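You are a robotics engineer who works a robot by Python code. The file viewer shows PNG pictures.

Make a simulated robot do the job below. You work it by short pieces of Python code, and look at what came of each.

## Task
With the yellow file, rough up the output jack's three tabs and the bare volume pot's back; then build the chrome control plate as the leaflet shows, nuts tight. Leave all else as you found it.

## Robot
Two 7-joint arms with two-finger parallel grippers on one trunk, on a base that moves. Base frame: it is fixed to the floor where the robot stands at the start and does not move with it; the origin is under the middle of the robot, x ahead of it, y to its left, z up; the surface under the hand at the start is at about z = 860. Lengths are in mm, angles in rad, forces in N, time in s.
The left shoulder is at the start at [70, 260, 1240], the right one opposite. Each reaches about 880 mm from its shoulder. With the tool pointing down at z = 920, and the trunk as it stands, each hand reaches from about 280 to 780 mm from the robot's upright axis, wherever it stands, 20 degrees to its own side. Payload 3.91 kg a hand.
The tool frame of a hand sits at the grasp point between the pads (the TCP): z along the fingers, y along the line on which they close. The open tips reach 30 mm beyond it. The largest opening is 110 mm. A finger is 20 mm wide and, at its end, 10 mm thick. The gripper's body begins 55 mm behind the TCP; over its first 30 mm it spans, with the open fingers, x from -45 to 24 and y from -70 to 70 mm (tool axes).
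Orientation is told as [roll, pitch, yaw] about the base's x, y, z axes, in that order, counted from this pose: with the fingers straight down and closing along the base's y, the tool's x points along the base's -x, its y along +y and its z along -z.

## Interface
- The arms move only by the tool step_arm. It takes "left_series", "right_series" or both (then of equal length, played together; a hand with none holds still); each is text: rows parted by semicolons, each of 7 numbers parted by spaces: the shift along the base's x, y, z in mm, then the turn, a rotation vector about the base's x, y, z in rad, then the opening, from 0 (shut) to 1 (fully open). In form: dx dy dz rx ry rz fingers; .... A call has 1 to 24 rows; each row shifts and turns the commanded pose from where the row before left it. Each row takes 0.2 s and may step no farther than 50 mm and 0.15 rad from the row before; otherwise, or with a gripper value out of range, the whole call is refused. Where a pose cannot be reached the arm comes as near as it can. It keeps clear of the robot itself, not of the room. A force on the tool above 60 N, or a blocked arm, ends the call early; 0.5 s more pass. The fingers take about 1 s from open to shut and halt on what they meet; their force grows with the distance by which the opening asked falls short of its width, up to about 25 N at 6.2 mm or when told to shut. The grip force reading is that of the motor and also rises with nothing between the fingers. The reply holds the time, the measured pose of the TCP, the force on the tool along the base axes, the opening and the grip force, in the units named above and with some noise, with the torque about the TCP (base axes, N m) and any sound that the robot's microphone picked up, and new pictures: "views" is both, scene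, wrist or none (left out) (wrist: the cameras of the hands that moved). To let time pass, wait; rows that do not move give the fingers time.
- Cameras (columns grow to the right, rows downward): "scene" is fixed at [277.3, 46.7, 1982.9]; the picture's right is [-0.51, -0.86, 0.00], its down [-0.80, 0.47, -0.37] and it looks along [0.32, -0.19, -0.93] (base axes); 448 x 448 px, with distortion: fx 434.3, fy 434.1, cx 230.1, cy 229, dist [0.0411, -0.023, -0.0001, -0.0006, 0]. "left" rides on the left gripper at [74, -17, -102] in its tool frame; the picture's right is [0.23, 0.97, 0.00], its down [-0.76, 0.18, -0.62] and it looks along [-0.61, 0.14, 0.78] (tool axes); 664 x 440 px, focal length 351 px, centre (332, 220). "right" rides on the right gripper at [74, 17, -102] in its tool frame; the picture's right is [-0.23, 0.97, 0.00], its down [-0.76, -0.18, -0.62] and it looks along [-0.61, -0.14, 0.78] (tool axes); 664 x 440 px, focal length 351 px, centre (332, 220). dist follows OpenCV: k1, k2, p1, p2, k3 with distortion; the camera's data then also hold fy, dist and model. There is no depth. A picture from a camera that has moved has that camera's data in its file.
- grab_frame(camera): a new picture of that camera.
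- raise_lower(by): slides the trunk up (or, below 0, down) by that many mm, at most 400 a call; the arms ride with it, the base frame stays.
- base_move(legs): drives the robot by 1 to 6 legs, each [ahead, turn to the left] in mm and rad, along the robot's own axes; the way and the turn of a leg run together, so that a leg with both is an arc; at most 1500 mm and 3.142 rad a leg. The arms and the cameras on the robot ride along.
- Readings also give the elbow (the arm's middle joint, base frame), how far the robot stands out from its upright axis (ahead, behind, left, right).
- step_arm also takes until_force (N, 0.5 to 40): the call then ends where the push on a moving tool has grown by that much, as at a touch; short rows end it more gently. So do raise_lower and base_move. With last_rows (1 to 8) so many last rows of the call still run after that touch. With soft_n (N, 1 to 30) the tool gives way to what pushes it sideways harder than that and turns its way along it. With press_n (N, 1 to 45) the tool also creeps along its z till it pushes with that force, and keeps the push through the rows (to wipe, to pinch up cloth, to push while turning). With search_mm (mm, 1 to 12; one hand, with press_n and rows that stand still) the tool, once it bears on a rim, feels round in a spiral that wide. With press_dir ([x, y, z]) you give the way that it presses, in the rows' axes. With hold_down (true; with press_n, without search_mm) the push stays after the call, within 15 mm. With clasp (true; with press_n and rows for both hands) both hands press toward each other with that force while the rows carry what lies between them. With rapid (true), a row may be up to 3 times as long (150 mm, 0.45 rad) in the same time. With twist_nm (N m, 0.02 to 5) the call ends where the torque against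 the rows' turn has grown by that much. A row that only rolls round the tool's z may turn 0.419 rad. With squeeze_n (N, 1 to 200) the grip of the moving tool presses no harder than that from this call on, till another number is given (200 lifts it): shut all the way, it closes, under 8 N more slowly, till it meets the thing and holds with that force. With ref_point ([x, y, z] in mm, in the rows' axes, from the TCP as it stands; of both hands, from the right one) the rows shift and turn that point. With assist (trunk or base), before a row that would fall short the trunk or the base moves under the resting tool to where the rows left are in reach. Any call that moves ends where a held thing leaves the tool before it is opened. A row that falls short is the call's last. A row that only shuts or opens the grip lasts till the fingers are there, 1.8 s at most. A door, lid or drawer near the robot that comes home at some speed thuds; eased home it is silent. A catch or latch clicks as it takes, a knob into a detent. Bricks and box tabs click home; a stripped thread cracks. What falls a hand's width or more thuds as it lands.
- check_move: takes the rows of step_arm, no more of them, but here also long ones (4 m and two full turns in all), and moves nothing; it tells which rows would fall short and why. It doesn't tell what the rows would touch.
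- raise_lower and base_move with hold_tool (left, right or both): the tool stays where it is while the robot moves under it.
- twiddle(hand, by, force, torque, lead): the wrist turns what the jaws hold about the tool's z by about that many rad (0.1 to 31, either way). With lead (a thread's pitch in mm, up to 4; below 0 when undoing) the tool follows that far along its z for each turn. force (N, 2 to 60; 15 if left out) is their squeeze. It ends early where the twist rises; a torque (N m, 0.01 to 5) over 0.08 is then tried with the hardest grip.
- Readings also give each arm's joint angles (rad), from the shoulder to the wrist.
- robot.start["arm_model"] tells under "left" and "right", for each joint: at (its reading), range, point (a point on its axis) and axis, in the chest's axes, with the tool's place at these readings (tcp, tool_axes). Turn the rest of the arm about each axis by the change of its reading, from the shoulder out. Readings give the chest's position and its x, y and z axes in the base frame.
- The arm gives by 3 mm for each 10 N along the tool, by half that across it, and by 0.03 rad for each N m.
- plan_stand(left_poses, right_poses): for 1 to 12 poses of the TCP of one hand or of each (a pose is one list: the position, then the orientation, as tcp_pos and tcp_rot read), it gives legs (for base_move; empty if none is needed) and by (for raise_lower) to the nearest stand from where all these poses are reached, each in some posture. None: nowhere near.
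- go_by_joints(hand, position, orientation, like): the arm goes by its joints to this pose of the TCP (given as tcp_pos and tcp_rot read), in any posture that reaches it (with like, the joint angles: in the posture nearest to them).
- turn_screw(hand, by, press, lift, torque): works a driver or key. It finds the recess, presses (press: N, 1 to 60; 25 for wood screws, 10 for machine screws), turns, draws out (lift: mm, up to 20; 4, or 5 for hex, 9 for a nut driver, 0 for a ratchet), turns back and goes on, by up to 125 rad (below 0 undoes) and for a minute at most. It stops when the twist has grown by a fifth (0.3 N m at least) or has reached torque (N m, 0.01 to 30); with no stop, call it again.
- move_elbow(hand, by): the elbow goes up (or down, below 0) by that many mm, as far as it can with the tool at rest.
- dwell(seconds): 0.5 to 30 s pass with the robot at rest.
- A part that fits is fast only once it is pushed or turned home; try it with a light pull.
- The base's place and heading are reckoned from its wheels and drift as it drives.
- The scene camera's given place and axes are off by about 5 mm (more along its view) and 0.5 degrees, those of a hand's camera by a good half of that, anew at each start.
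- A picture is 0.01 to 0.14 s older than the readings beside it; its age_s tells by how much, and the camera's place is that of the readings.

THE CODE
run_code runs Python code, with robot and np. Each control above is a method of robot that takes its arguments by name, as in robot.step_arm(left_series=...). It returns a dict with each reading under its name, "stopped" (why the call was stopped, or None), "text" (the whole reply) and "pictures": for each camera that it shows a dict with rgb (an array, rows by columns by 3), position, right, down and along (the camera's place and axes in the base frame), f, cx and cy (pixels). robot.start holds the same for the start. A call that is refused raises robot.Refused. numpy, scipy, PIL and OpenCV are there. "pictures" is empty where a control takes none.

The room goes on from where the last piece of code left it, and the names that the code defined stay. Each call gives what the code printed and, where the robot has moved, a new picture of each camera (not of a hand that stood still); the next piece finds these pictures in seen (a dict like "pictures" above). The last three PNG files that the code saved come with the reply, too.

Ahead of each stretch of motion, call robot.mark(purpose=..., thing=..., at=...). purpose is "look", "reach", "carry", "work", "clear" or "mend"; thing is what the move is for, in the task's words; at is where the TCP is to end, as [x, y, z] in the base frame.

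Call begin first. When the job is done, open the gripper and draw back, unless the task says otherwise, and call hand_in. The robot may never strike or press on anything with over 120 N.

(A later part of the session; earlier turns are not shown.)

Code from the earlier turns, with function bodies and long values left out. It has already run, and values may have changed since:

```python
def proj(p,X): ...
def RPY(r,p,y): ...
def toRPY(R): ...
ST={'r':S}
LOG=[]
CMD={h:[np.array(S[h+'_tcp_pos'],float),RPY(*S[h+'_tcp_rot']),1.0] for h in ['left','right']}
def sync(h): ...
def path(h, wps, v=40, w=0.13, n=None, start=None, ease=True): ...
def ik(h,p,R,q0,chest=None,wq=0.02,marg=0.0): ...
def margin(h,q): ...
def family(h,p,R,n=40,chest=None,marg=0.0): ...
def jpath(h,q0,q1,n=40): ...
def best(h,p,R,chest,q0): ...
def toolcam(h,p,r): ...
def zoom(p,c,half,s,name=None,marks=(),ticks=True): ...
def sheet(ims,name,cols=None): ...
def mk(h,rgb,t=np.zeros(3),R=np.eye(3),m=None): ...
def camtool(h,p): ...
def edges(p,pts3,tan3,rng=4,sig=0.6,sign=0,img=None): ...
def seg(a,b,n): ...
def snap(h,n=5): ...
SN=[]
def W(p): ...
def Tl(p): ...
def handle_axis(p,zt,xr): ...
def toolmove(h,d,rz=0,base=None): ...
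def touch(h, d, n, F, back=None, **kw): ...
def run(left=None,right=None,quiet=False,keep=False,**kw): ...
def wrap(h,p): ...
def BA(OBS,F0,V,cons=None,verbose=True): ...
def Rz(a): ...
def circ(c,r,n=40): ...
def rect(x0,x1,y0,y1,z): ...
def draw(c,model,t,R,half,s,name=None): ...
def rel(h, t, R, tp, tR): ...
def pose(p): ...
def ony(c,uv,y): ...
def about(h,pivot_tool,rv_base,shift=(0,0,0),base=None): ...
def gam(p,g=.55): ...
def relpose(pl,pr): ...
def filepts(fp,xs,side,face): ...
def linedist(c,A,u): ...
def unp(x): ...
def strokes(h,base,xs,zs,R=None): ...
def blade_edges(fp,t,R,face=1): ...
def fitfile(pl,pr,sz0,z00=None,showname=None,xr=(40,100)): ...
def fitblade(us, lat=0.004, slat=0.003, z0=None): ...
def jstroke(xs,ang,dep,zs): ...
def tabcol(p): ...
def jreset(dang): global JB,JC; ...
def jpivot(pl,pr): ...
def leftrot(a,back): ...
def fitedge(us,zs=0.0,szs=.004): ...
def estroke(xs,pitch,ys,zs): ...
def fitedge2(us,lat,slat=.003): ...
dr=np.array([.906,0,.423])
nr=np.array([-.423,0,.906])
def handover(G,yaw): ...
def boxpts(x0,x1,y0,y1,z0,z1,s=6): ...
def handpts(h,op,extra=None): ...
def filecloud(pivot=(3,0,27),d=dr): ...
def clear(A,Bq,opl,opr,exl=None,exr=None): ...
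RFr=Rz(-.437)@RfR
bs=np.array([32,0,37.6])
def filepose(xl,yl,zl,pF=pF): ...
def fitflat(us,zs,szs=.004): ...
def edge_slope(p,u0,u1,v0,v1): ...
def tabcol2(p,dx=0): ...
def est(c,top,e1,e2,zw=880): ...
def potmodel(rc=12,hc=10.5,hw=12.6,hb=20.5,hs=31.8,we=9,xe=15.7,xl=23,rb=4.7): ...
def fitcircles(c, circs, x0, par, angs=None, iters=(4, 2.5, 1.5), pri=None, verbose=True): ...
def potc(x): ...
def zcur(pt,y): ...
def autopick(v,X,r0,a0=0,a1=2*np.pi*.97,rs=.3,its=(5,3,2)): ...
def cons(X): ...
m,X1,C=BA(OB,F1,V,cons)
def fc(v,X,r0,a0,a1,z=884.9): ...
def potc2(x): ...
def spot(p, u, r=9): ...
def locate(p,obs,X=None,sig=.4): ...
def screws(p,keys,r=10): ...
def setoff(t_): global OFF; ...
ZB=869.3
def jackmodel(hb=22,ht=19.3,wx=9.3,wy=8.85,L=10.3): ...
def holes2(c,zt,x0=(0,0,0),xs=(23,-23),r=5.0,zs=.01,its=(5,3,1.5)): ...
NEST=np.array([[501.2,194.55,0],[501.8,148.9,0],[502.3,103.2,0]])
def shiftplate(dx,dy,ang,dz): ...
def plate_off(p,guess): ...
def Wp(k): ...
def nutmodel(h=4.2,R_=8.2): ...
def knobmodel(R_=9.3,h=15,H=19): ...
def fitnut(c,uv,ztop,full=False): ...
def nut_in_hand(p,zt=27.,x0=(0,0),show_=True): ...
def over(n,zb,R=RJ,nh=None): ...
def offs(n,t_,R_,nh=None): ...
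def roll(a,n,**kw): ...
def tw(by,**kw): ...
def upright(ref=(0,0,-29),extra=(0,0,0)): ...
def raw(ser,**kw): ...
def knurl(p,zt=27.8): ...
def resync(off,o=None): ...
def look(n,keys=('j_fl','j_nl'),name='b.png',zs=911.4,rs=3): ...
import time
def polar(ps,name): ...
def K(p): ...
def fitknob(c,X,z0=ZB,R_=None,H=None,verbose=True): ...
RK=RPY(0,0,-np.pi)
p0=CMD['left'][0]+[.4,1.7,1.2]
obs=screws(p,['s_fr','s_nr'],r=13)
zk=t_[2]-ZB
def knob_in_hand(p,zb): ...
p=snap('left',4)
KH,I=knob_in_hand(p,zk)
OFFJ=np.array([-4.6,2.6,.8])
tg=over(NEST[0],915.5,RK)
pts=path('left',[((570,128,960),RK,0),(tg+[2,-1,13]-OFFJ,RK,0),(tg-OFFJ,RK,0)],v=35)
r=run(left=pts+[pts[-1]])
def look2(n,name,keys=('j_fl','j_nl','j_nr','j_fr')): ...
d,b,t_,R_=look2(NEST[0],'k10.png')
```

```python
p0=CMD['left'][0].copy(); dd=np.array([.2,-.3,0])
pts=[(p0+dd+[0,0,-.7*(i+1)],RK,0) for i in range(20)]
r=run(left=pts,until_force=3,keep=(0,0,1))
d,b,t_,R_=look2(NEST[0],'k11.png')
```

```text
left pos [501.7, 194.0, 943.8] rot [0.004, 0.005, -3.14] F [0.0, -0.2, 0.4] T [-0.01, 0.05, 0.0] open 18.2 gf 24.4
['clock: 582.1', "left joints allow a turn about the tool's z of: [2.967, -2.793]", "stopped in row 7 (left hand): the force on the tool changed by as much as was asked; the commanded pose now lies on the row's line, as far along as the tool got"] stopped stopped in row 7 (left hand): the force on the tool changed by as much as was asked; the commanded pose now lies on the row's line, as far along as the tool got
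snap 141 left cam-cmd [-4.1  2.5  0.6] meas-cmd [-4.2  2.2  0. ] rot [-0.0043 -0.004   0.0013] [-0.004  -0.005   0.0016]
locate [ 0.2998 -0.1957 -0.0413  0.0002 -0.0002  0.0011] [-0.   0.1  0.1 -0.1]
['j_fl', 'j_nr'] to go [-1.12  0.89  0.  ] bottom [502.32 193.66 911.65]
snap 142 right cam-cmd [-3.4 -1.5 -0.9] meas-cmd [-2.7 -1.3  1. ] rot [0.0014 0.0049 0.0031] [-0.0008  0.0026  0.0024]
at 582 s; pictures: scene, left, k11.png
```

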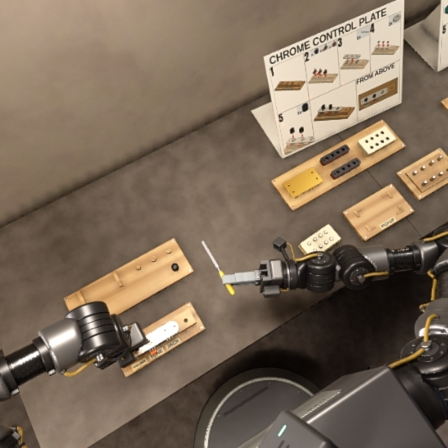

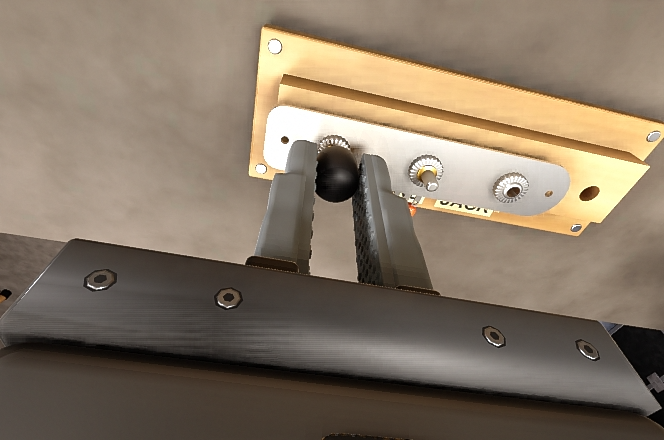

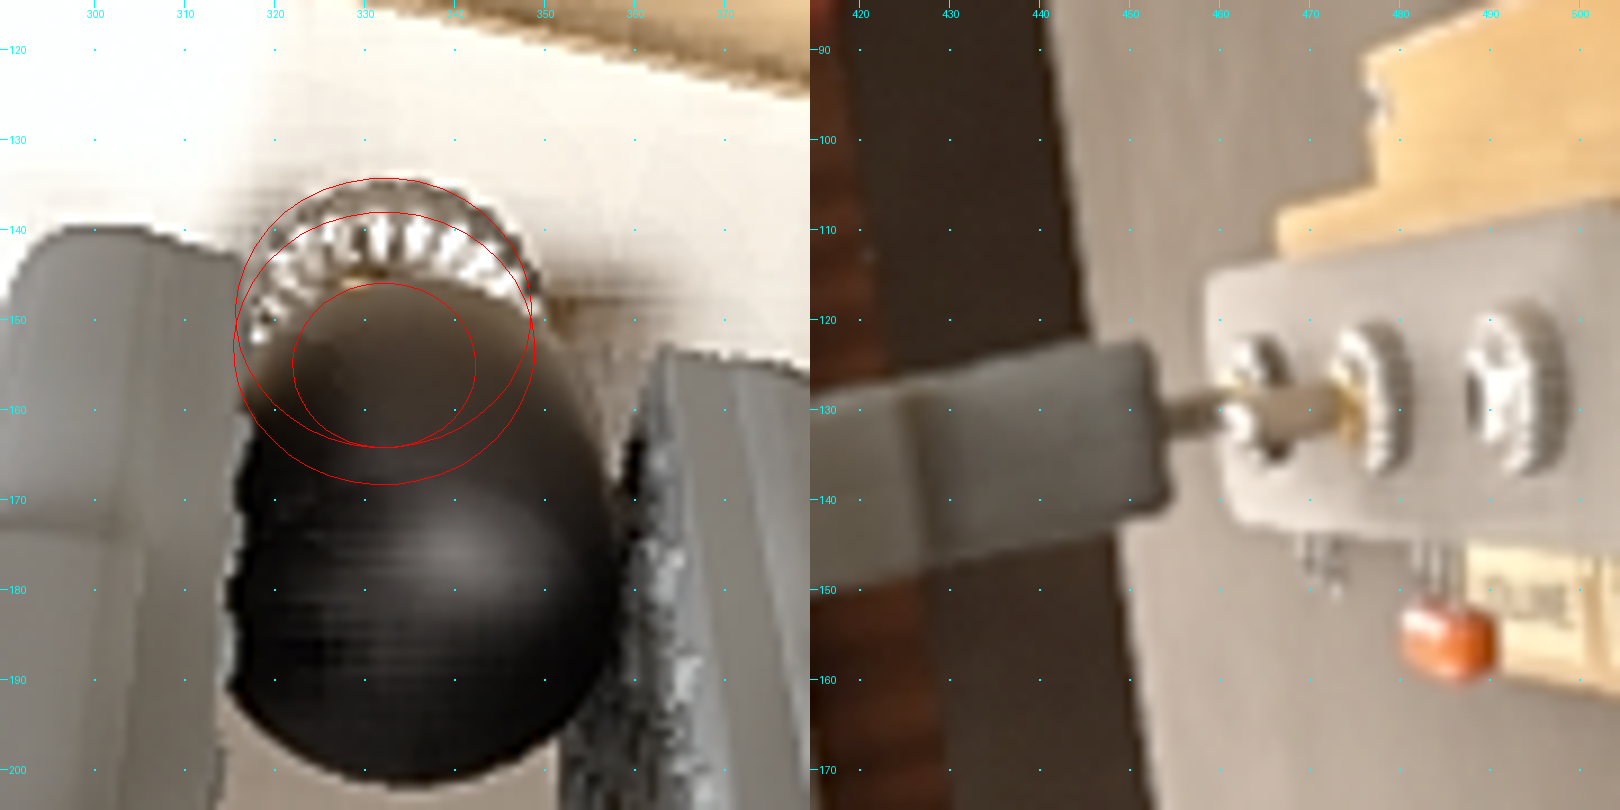

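```python
p0=CMD['left'][0].copy(); dd=np.array([-1.1,.6,0])
pts=[(p0+dd*min(1,(i+1)/2),RK,0) for i in range(7)]
r=run(left=pts,press_n=3,keep=(0,0,1))
d,b,t_,R_=look2(NEST[0],'k12.png')
```

```text
left pos [500.2, 194.2, 938.9] rot [0.006, 0.005, -3.14] F [-1.2, -1.7, 0.6] T [0.01, 0.02, -0.02] open 18.2 gf 23.9
['clock: 583.9', "left joints allow a turn about the tool's z of: [2.967, -2.793]"] stopped None
snap 143 left cam-cmd [-3.7  2.1  0.4] meas-cmd [-4.6  1.8  0. ] rot [-0.003  -0.0033  0.0029] [-0.006  -0.005   0.0016]
locate [ 0.3248  0.0862 -0.1044  0.0002 -0.0001  0.0006] [-0.   0.   0.  -0.1]
['j_fl', 'j_nr'] to go [-0.01  0.41  0.  ] bottom [501.21 194.14 906.6 ]
snap 144 right cam-cmd [-3.3 -1.6 -0.8] meas-cmd [-2.6 -1.4  1. ] rot [0.0014 0.0048 0.0031] [-0.0008  0.0026  0.0024]
at 584 s; pictures: scene, left, k12.png
```

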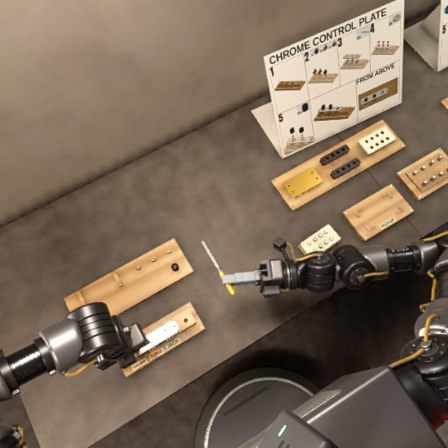

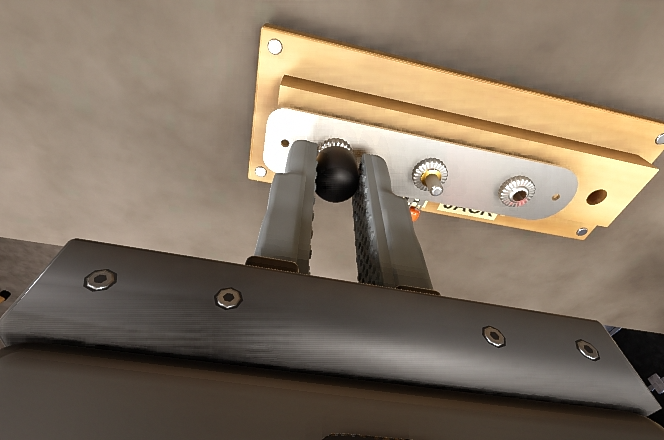

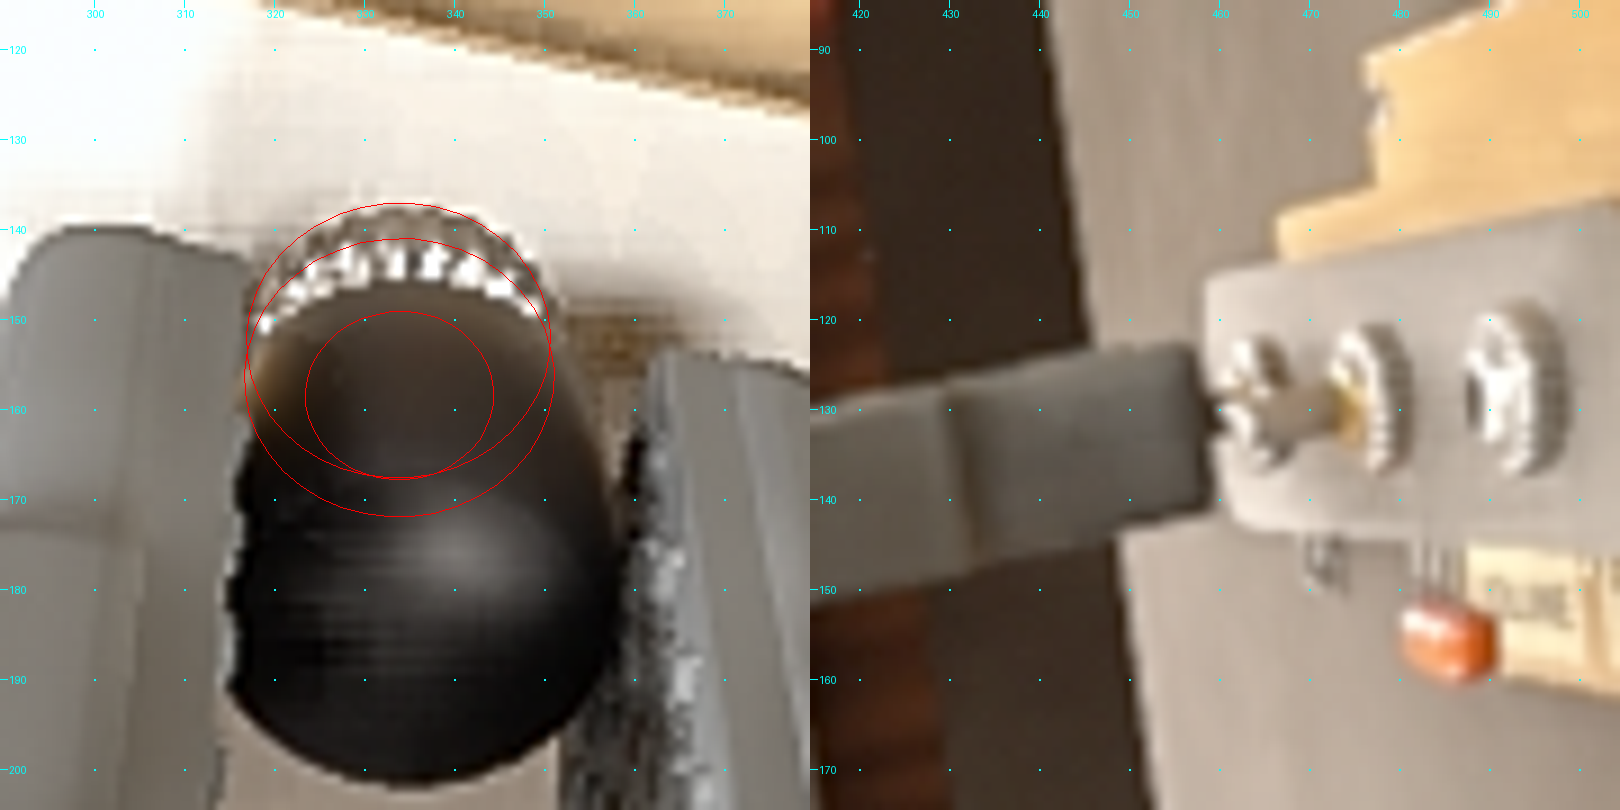

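```python
robot.mark(purpose='work',thing='first knob',at=[501.2,194.5,933])
p0=CMD['left'][0].copy()
pts=[(p0+[0,-.2,-.8*(i+1)],RK,0) for i in range(15)]
r=run(left=pts,until_force=15,keep=(0,0,1))
d,b,t_,R_=look2(NEST[0],'k13.png'); x,I=knob_in_hand(SN[-2],32.4)
```

```text
left pos [500.2, 194.5, 935.0] rot [0.006, 0.005, -3.142] F [-0.3, -1.2, 0.4] T [-0.05, 0.05, 0.0] open 18.2 gf 24.1
['clock: 587.2', "left joints allow a turn about the tool's z of: [2.967, -2.793]", 'heard: snap', "stopped in row 14 (left hand): the force on the tool changed by as much as was asked; the commanded pose now lies on the row's line, as far along as the tool got"] stopped stopped in row 14 (left hand): the force on the tool changed by as much as was asked; the commanded pose now lies on the row's line, as far along as the tool got
snap 145 left cam-cmd [-4.1  3.4  0.8] meas-cmd [-4.6  2.2  0. ] rot [-0.0039 -0.004  -0.0001] [-0.006  -0.005  -0.0004]
locate [ 0.4464 -0.5179 -0.1621  0.0003 -0.0002  0.0019] [-0.   0.1  0.1 -0.2]
['j_fl', 'j_nr'] to go [0.05 0.36 0.  ] bottom [501.15 194.19 902.83]
snap 146 right cam-cmd [-3.7 -1.9 -0.7] meas-cmd [-2.9 -1.7  1.2] rot [0.0017 0.0046 0.003 ] [-0.0008  0.0026  0.0024]
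[ 0.52  0.3  32.28] [0.19 0.1  0.32] rms 0.37
at 587 s; pictures: scene, left, k13.png
```

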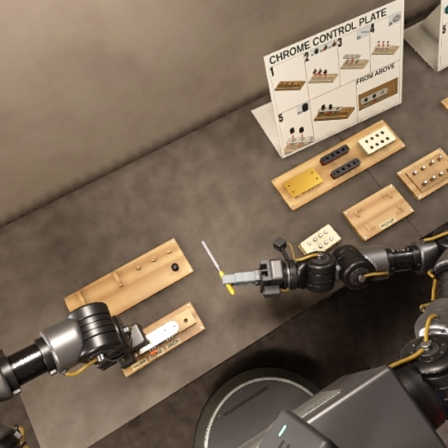

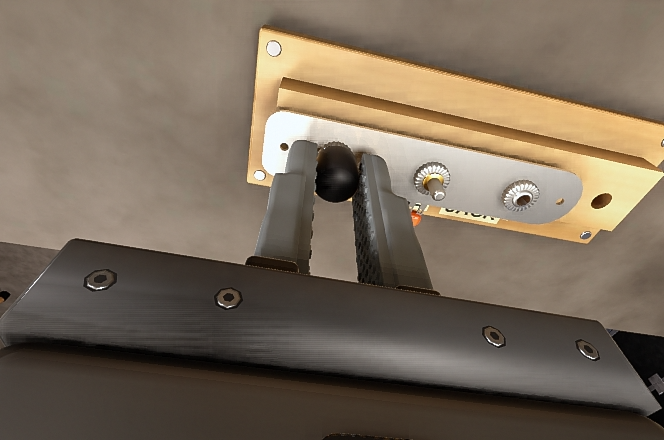

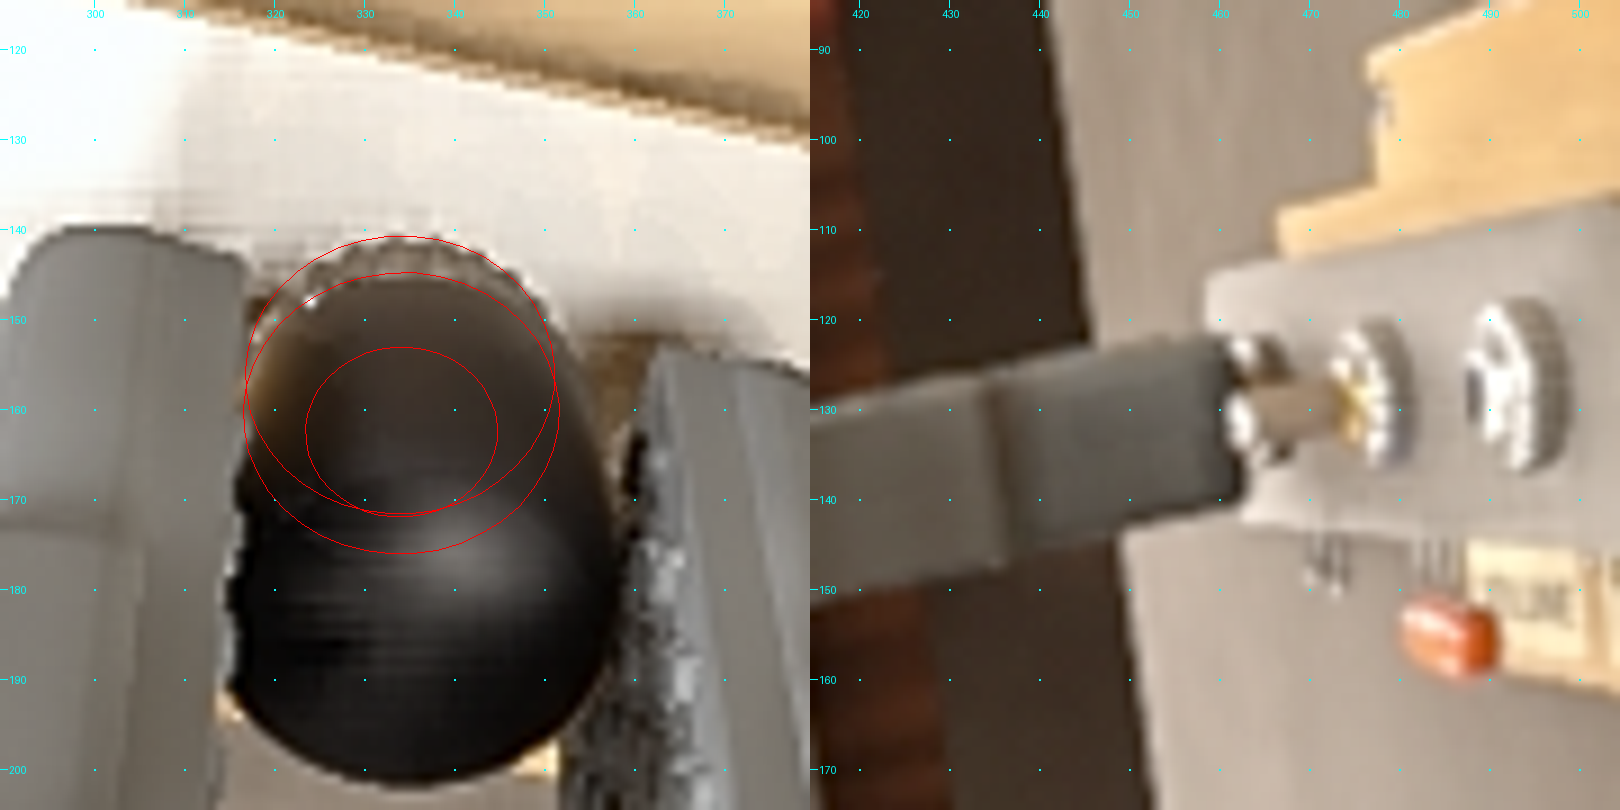

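```python
resync((-4.6,2.4,0.4),0); CMD['left'][1]=RK
p0=CMD['left'][0].copy()
pK2=np.array([640,7.3,ZB+32.5]); OFFB=np.array([-4.6,2.4,0.])
up=[(p0+[0,0,.3],RK,.26),(p0+[0,0,1],RK,.26)]+path('left',[(p0+[0,0,26],RK,.28)],v=12,start=(p0+[0,0,1],RK,.26))
pts=path('left',[((560,130,968),RK,.28),(pK2+[-5,6,42]-OFFB,RK,.28),(pK2+[0,0,21]-OFFB,RK,.28)],v=36,start=up[-1])
clear(pts,[CMD['right']],30,9,exr=filecloud((3,0,24)))
```

```text
gap [169, 149, 124, 100, 75, 45, 20, 8, 12] lowest [892 950]
at 587 s; pictures: none, as the robot has not moved
```

```python
for y in (-2.8,-2.6,-2.4,-2.2,-2.0):
    Rk=RPY(0,0,y); pts=path('left',[((570,135,968),RPY(0,0,(y*2-np.pi)/3),.28),(pK2+[0,8,42]-OFFB,Rk,.28),(pK2+[0,0,21]-OFFB,Rk,.28),(pK2-OFFB,Rk,.28)],v=36,start=up[-1])
    print(y,end=' '); clear(pts,[CMD['right']],30,9,exr=filecloud((3,0,24)))
```

```text
-2.8 gap [171, 150, 128, 110, 80, 48, 20, 10, 11, 11] lowest [871 950]
-2.6 gap [172, 152, 131, 115, 85, 51, 27, 20, 15, 14] lowest [871 950]
-2.4 gap [176, 161, 144, 131, 116, 87, 55, 38, 29, 23, 22] lowest [871 950]
-2.2 gap [178, 168, 154, 141, 133, 117, 91, 62, 49, 35, 28, 28] lowest [871 950]
-2.0 gap [179, 172, 160, 149, 141, 133, 120, 96, 72, 57, 39, 30, 30] lowest [871 950]
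at 587 s; pictures: none, as the robot has not moved
```

```python
RK2=RPY(0,0,-2.3)
pts=path('left',[((570,135,968),RPY(0,0,-2.6),.28),(pK2+[0,8,42]-OFFB,RK2,.28),(pK2+[0,0,21]-OFFB,RK2,.28)],v=36,start=up[-1])
robot.mark(purpose='clear',thing='first knob',at=(p0+[-4.6,2.4,26]).tolist())
r=run(left=up,quiet=True)
robot.mark(purpose='reach',thing='second knob',at=pK2.tolist())
r=run(left=pts+[pts[-1]]); print(r['left_joint angles'])
p=snap('left'); k=len(SN)-1; c=Wp(k); t_,R_=pose(p); print(t_)
xk=fitknob(c,pK2,R_=9.2,H=15.2); print('knob in tool',R_.T@(np.array([xk[0],xk[1],ZB])-t_))
X=np.array([xk[0],xk[1],ZB]); zoom(gam(c,.5),proj(c,X+[0,0,9]),(50,42),8,'k14.png',marks=[proj(c,circ(X,9.2)),proj(c,circ(X+[0,0,15.2],9.2))]); time.sleep(.3)
```

```text
left pos [638.5, 7.7, 922.9] rot [0.006, 0.003, -2.304] F [0.1, -0.5, 0.6] T [0.01, 0.0, 0.01] open 30.3 gf 0.0
['clock: 592.0', "left joints allow a turn about the tool's z of: [4.014, -2.443]"] stopped None
[1.681, -0.07, -1.988, 1.264, -1.192, 0.22, 0.621]
snap 147 left cam-cmd [-4.3  3.   0.5] meas-cmd [-6.1  2.8  0.1] rot [-0.001  -0.0109 -0.0048] [-0.0018 -0.0065 -0.004 ]
[639.38022315   7.78347471 923.08561742]
[639.85   6.12   9.2   15.19] [0.05 0.05 0.03 0.09] rms 0.25
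knob in tool [-1.17944513  1.06891715 53.78993962]
at 592 s; pictures: scene, left, k14.png
```

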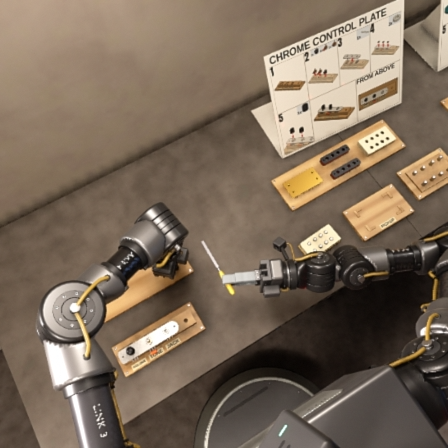

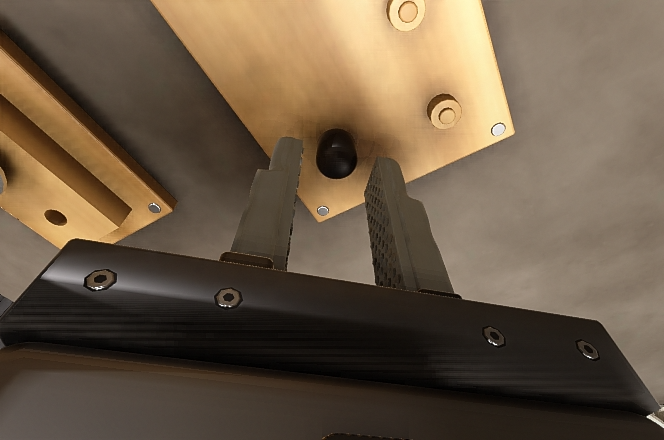

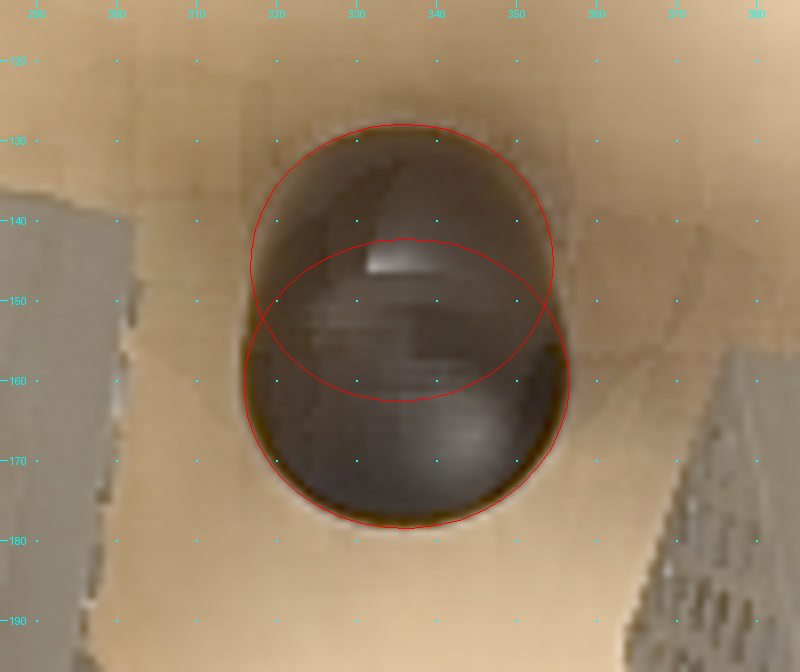

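```python
p0=CMD['left'][0].copy(); dd=np.array([.2,-1.2,0]); p1=p0+dd+[0,0,903.3-t_[2]]
pts=path('left',[(p0+dd+[0,0,-7],RK2,.26),(p1,RK2,.25)],v=7)
r=run(left=pts+[pts[-1]],until_force=4,keep=(0,0,1))
p=snap('left'); obs=screws(p,['s_fr','j_fr'],r=12); c,t_,R_=locate(p,obs); print(t_)
xk=fitknob(c,xk,R_=9.2,H=15.2); kt=R_.T@(np.array([xk[0],xk[1],ZB])-t_); print('knob in tool',kt)
```

```text
left pos [640.2, 6.6, 902.0] rot [0.006, 0.003, -2.305] F [-0.6, -0.2, -0.9] T [-0.02, -0.04, -0.01] open 28.0 gf 0.0
['clock: 593.4', "left joints allow a turn about the tool's z of: [3.84, -2.443]"] stopped None
snap 148 left cam-cmd [-4.5  3.6  0.2] meas-cmd [-4.6  2.9 -1. ] rot [ 0.0007 -0.0096 -0.0037] [-0.0018 -0.0065 -0.005 ]
locate [0.4484 0.5331 0.0993 0.0003 0.0009 0.0015] [-0.  -0.2  0.   0.2]
[640.70334653   7.48254377 902.70099613]
[640.26   7.81   9.19  15.16] [0.06 0.06 0.04 0.1 ] rms 0.3
knob in tool [-0.21205906 -0.73276678 33.39686005]
at 593 s; pictures: scene, left
```

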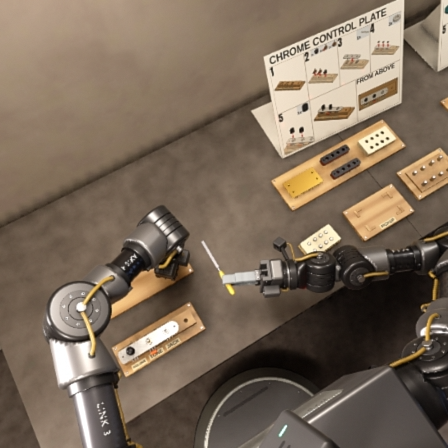

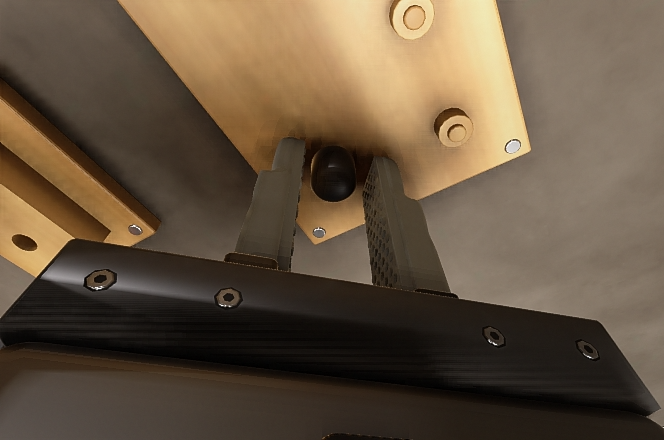

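```python
p0=CMD['left'][0].copy()
r=run(left=[(p0,RK2,0.0),(p0,RK2,0.0)],squeeze_n=200)
assert 15<r['left_opening']<20
robot.mark(purpose='carry',thing='second knob',at=[501.8,148.9,936])
NH=np.array([-.2,.2,33.3]); OFFJ=np.array([-4.8,2.8,.6]); tg=over(NEST[1],914.5,RK2)
pts=path('left',[(p0+[0,1,12],RK2,0),(p0+[-5,18,38],RK2,0),((575,95,960),RK2,0),(tg+[2,-1,13]-OFFJ,RK2,0),(tg-OFFJ,RK2,0)],v=30)
clear(pts,[CMD['right']],18,9,exr=filecloud((3,0,24)))
r=run(left=pts+[pts[-1]])
d,b,t_,R_=look2(NEST[1],'k15.png'); x,I=knob_in_hand(SN[-2],33.3)
```

```text
left pos [640.3, 6.4, 901.8] rot [0.006, 0.003, -2.305] F [0.3, -0.5, 0.7] T [-0.02, 0.01, 0.0] open 18.4 gf 24.6
['clock: 594.2', "left joints allow a turn about the tool's z of: [3.84, -2.443]"] stopped None
gap [25, 32, 42, 50, 67, 87, 108, 122, 126, 127] lowest [885 950]
left pos [503.9, 148.7, 945.9] rot [0.006, 0.003, -2.305] F [-0.2, 0.3, -0.4] T [0.02, 0.02, -0.01] open 18.4 gf 25.4
['clock: 596.7', "left joints allow a turn about the tool's z of: [4.014, -1.92]"] stopped None
snap 149 left cam-cmd [-1.4  2.1 -1.4] meas-cmd [-2.7  2.3 -1.3] rot [-0.001  -0.0071 -0.0042] [-0.0018 -0.0065 -0.005 ]
[] to go [-3.    0.66  0.  ] bottom [504.8  148.24 912.56]
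snap 150 right cam-cmd [-3.  -1.4 -1. ] meas-cmd [-2.2 -1.2  0.8] rot [0.0012 0.0055 0.0031] [-0.0004  0.0035  0.0024]
[-0.65  0.33 33.81] [0.24 0.12 0.39] rms 0.35
at 597 s; pictures: scene, left, k15.png
```

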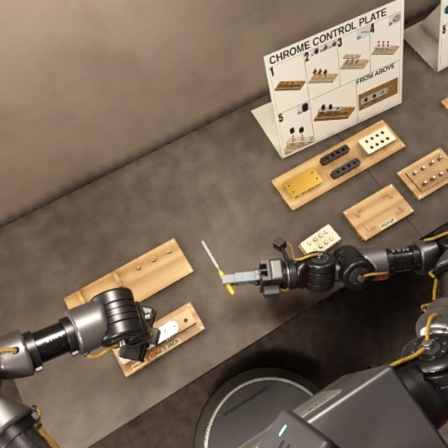

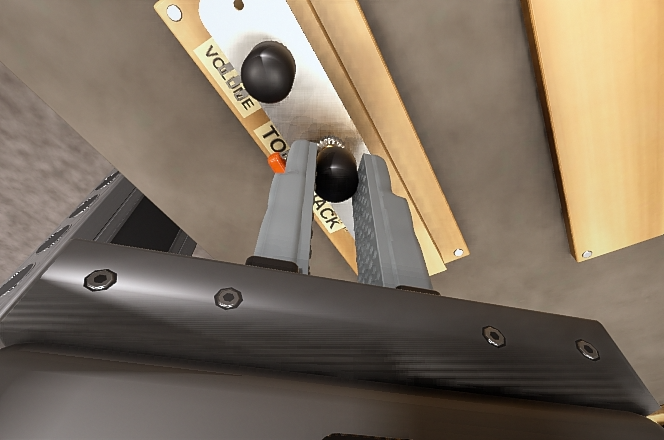

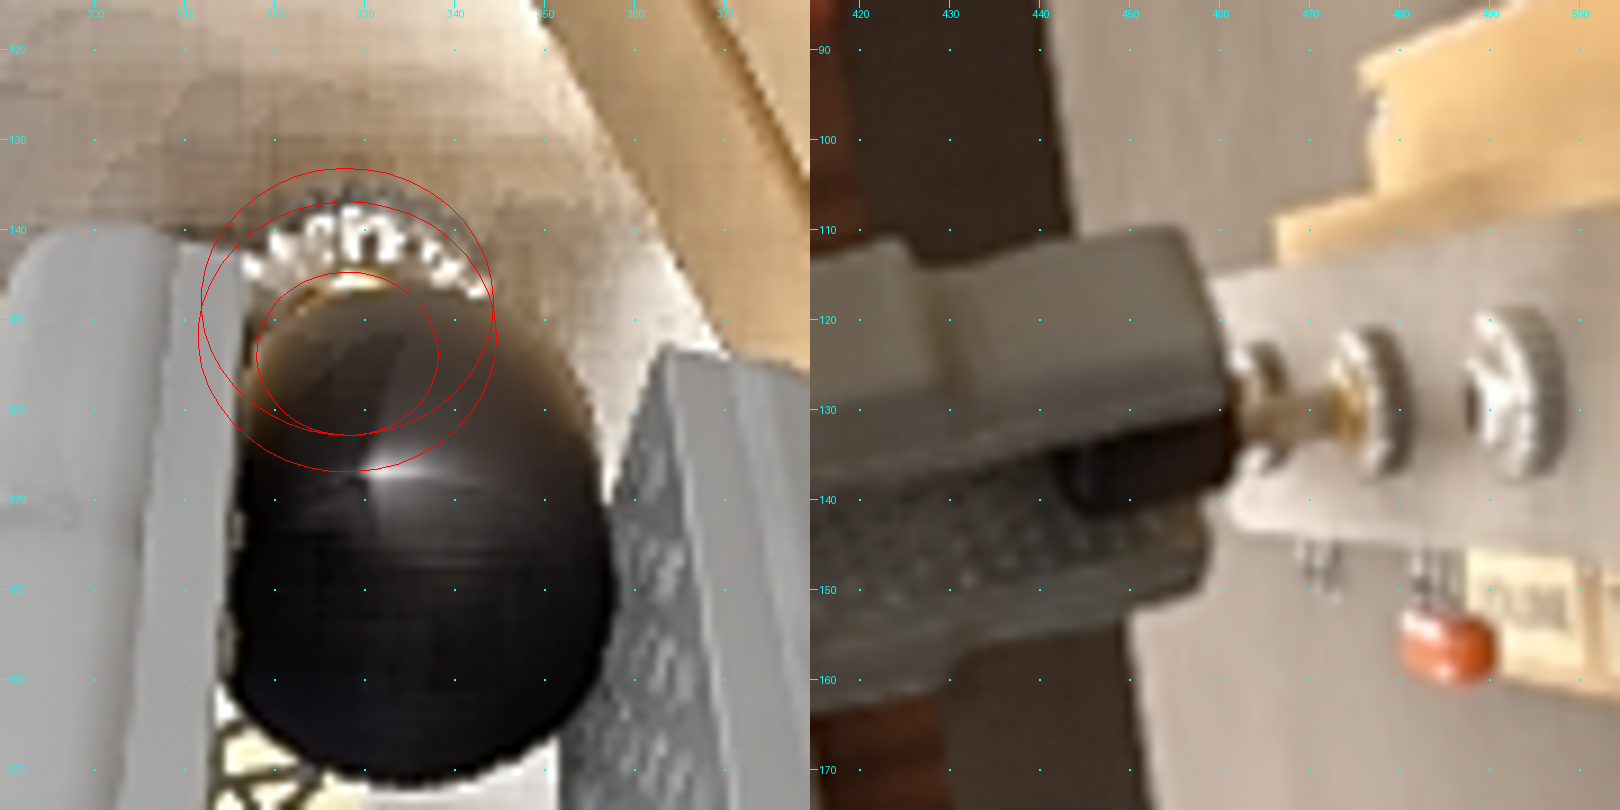

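```python
p=SN[149]; obs=screws(p,['j_nl','j_fr'],r=11); c,t_,R_=locate(p,obs); NH=np.array([-.4,.25,33.4]); d,b=offs(NEST[1],t_,R_); print(d,b)
p0=CMD['left'][0].copy(); dd=d+[.0,-.2,0]
r=run(left=[(p0+dd*.5+[0,0,.2],RK2,0),(p0+dd,RK2,0)])
p=snap('left'); obs=screws(p,['j_nl','j_fr'],r=11); c,t_,R_=locate(p,obs); d,b=offs(NEST[1],t_,R_); print(d,b)
n=NEST[1]; zoom(gam(p,.8),(335,160),(45,45),9,'k16.png',marks=[proj(c,circ((n[0],n[1],895.2),7.8)),proj(c,circ((n[0],n[1],899.2),7.8)),proj(c,circ((n[0],n[1],900.8),4.7))]); time.sleep(.3)
```

```text
locate [-0.1094  0.5984  0.3425  0.0002  0.      0.0001] [-0. -0.  0.  0.]
[-2.79259494  0.23760003  0.        ] [504.59259494 148.66239997 912.7978847 ]
left pos [500.1, 149.3, 946.8] rot [0.006, 0.003, -2.305] F [0.2, -0.1, 0.3] T [-0.02, -0.01, 0.04] open 18.4 gf 25.2
['clock: 597.4', "left joints allow a turn about the tool's z of: [4.014, -1.92]"] stopped None
snap 151 left cam-cmd [-3.1  2.5  1.7] meas-cmd [-3.7  2.9 -0.4] rot [-0.0013 -0.0112 -0.0055] [-0.0018 -0.0065 -0.005 ]
locate [ 0.1789  0.4755 -0.1931  0.0003 -0.      0.0003] [-0.  -0.   0.  -0.1]
[ 1.03094293 -0.19731638  0.        ] [500.76905707 149.09731638 914.24841387]
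at 597 s; pictures: scene, left, k16.png
```

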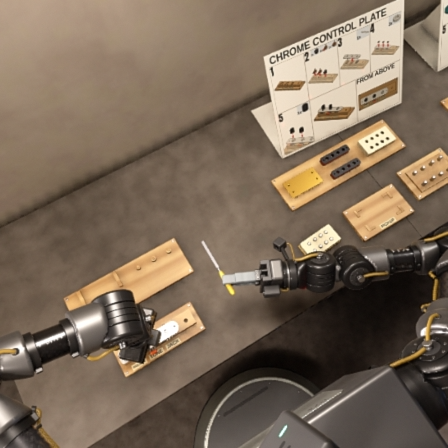

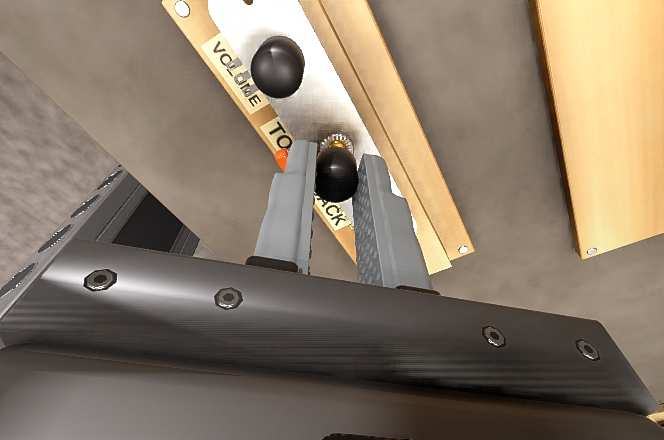

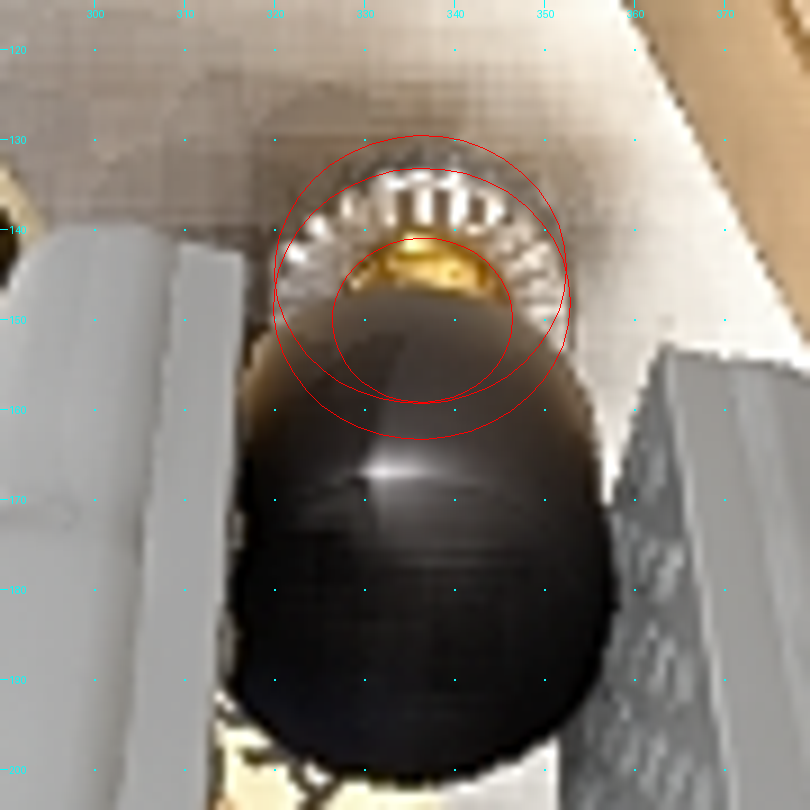

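```python
p0=CMD['left'][0].copy(); dd=np.array([.5,-.4,0])
pts=[(p0+dd*min(1,(i+1)/2),RK2,0) for i in range(10)]
r=run(left=pts,press_n=3,keep=(0,0,1))
p=snap('left'); obs=screws(p,['j_nl','j_fr'] if proj(Wp(len(SN)-1),X1['j_nl'])[1]>7 else ['j_fr'],r=11); c,t_,R_=locate(p,obs); d,b=offs(NEST[1],t_,R_); print(d,b)
n=NEST[1]; zoom(gam(p,.8),(335,160),(45,45),9,'k17.png',marks=[proj(c,circ((n[0],n[1],895.2),7.8)),proj(c,circ((n[0],n[1],899.2),7.8)),proj(c,circ((n[0],n[1],900.8),4.7))]); time.sleep(.3)
```

```text
left pos [501.4, 148.7, 941.7] rot [0.006, 0.003, -2.305] F [0.5, -0.2, 0.6] T [0.01, -0.04, 0.02] open 18.4 gf 24.6
['clock: 599.8', "left joints allow a turn about the tool's z of: [4.014, -1.92]"] stopped None
snap 152 left cam-cmd [-3.8  2.2  1.4] meas-cmd [-2.9  2.7  0. ] rot [-0.0007 -0.0098 -0.0049] [-0.0018 -0.0065 -0.005 ]
locate [ 0.1783  0.3517 -0.3304  0.0004  0.      0.0004] [-0.   0.   0.  -0.1]
[0.50627723 0.59413759 0.        ] [501.29372277 148.30586241 908.66534015]
at 600 s; pictures: scene, left, k17.png
```

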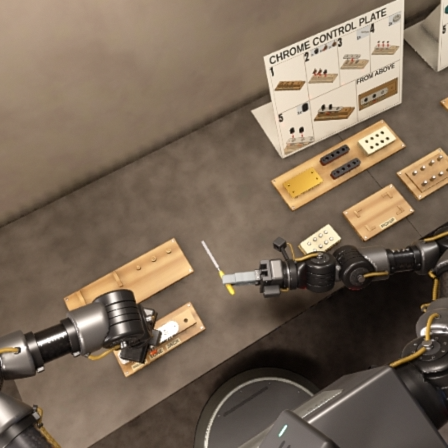

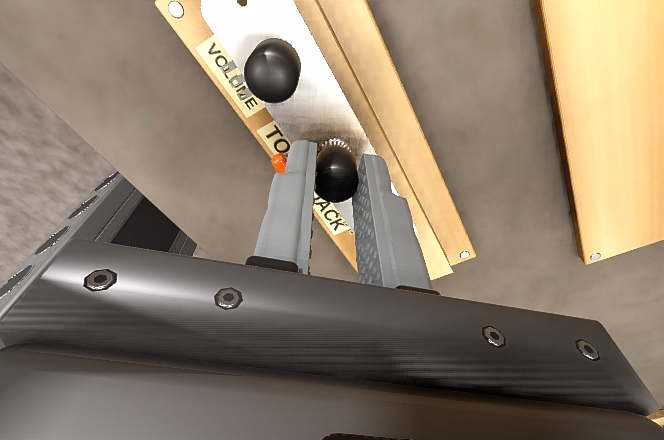

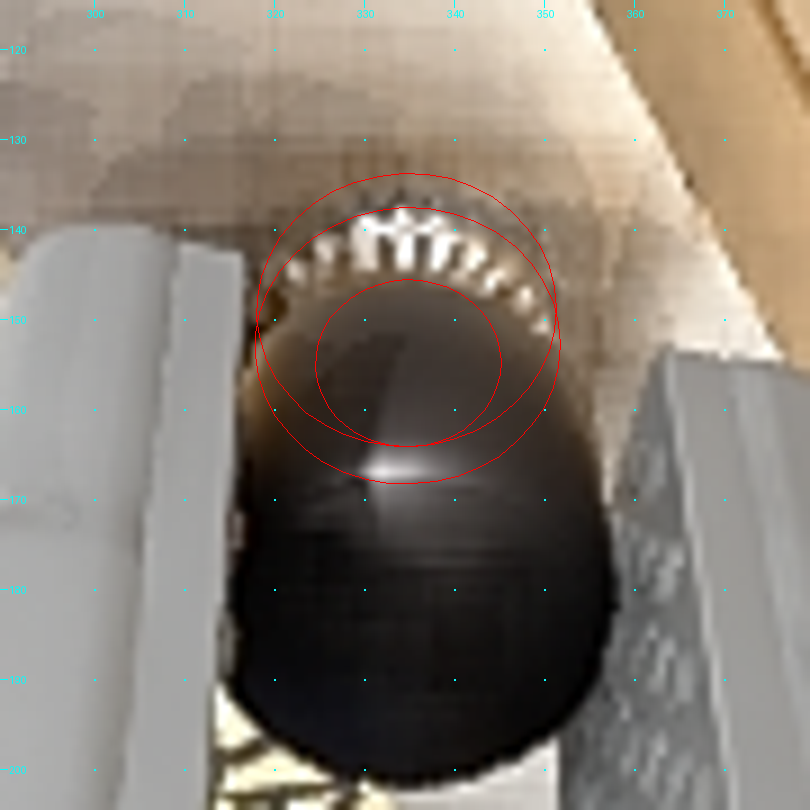

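```python
robot.mark(purpose='work',thing='second knob',at=[501.8,148.9,936])
p0=CMD['left'][0].copy()
pts=[(p0+[0,0,-.8*(i+1)],RK2,0) for i in range(19)]
r=run(left=pts,until_force=15,keep=(0,0,1))
p=snap('left'); obs=screws(p,['j_nl','j_fr'] if proj(Wp(len(SN)-1),X1['j_nl'])[1]>7 else ['j_fr'],r=11); c,t_,R_=locate(p,obs); d,b=offs(NEST[1],t_,R_); print(d,b)
x,I=knob_in_hand(p,33.4)
n=NEST[1]; zoom(gam(p,.8),(335,160),(45,45),9,'k18.png',marks=[proj(c,circ((n[0],n[1],895.2),7.8)),proj(c,circ((n[0],n[1],899.2),7.8))]); time.sleep(.3)
```

```text
left pos [500.9, 148.4, 935.1] rot [0.007, 0.006, -2.306] F [0.1, -0.4, 0.1] T [-0.01, -0.06, 0.01] open 18.4 gf 25.0
['clock: 603.7', "left joints allow a turn about the tool's z of: [4.014, -1.92]", 'heard: snap', "stopped in row 17 (left hand): the force on the tool changed by as much as was asked; the commanded pose now lies on the row's line, as far along as the tool got"] stopped stopped in row 17 (left hand): the force on the tool changed by as much as was asked; the commanded pose now lies on the row's line, as far along as the tool got
snap 153 left cam-cmd [-3.5  3.2  1.1] meas-cmd [-3.4  2.4  0. ] rot [-0.0004 -0.0093 -0.0043] [-0.0002 -0.0092 -0.006 ]
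locate [ 0.3528 -0.1138 -0.085   0.0001 -0.0001  0.0004] [-0.  0.  0. -0.]
[0.34910632 0.68118928 0.        ] [501.45089368 148.21881072 902.15895767]
[-0.67  0.13 33.72] [0.21 0.11 0.35] rms 0.36
at 604 s; pictures: scene, left, k18.png
```

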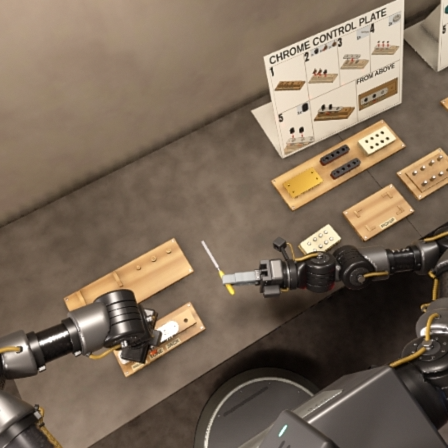

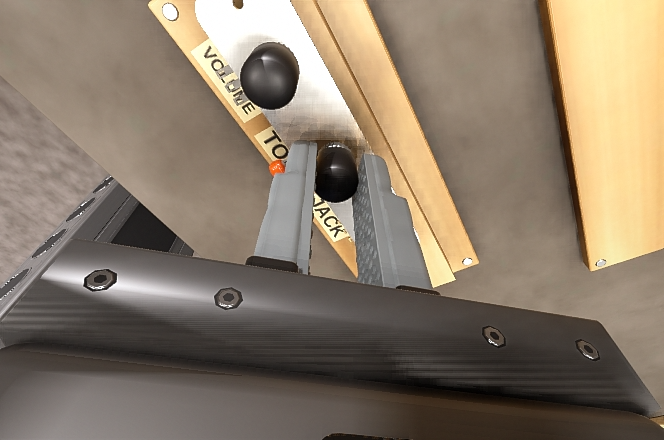

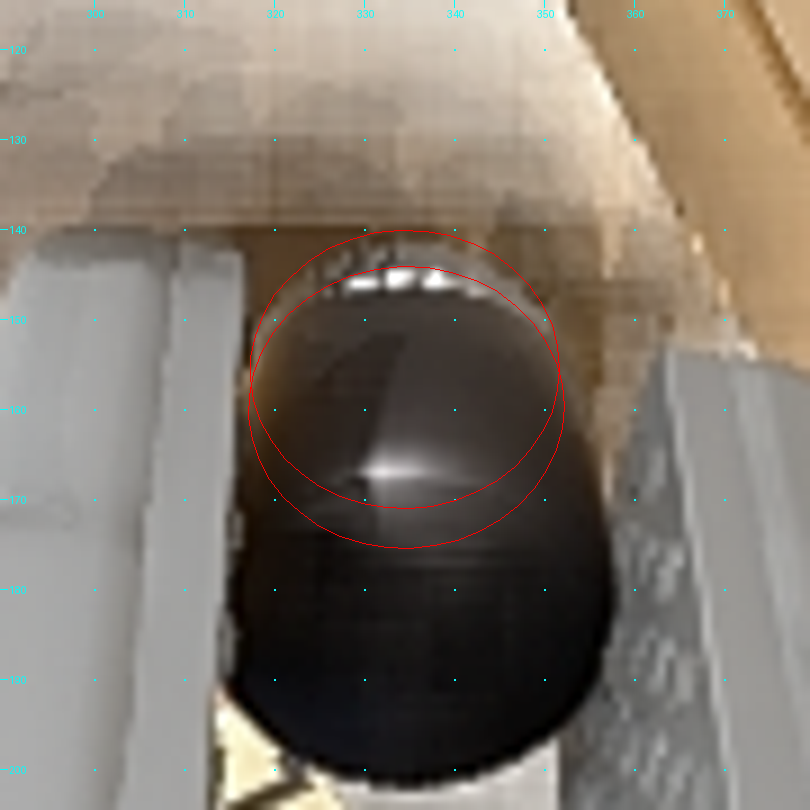

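```python
q0=np.array(ST['r']['left_joint angles']); ch=np.array(ST['r']['chest position']); print(ch,q0)
for P_ in ((495,-157,890),(445,-174,890),(500,-125,890)):
    for y in (0.348,0.348-np.pi):
        print(P_,round(y,2),best('left',P_,RPY(0,0,y),ch,q0))
print(RFr.round(3), dr, nr, bs)
pr,Rr,plh,Rl,Rl2=handover((520,-10,1020),-.45); print(pr,toRPY(Rr),plh,toRPY(Rl),toRPY(Rl2))
p=snap('right'); ct=Tl(p)
hf=np.array([21,0,32.5]); L_=[proj(ct,np.array([hf-61*np.array(dr),hf,np.array(bs),np.array(bs)+71.3*np.array(dr)]))]
zoom(p,(332,190),(200,190),3,'f1.png',marks=L_+[proj(ct,hf),proj(ct,np.array(bs))])
print(len(LOG))
```

```text
[  80.6    1.4 1236.9] [ 1.759  0.354 -1.986  2.142 -1.185 -0.044  1.011]
(495, -157, 890) 0.35 (-1, None)
(495, -157, 890) -2.79 (-1, None)
(445, -174, 890) 0.35 (-1, None)
(445, -174, 890) -2.79 (-1, None)
(500, -125, 890) 0.35 (-1, None)
(500, -125, 890) -2.79 (0.0, array([ 1.57942909, -0.36569187, -1.90620412,  1.35677384, -1.24074099,  0.07865004,  0.51145425]))
[[ 0.906  0.     0.423]
 [-0.423  0.     0.906]
 [ 0.    -1.     0.   ]] [0.906 0.    0.423] [-0.423  0.     0.906] [32.   0.  37.6]
[ 508.25593058  -34.31207176 1017.        ] [2.02079633 1.57079633 0.        ] [ 539.3189942    29.99335805 1115.13      ] [-0.43680842  0.         -0.45      ] [ 0.         -0.43680842 -2.02079633]
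snap 154 right cam-cmd [-3.5 -1.6 -0.7] meas-cmd [-2.8 -1.4  1.1] rot [0.0014 0.0048 0.003 ] [-0.0017  0.003   0.0034]
140
at 604 s; pictures: f1.png
```

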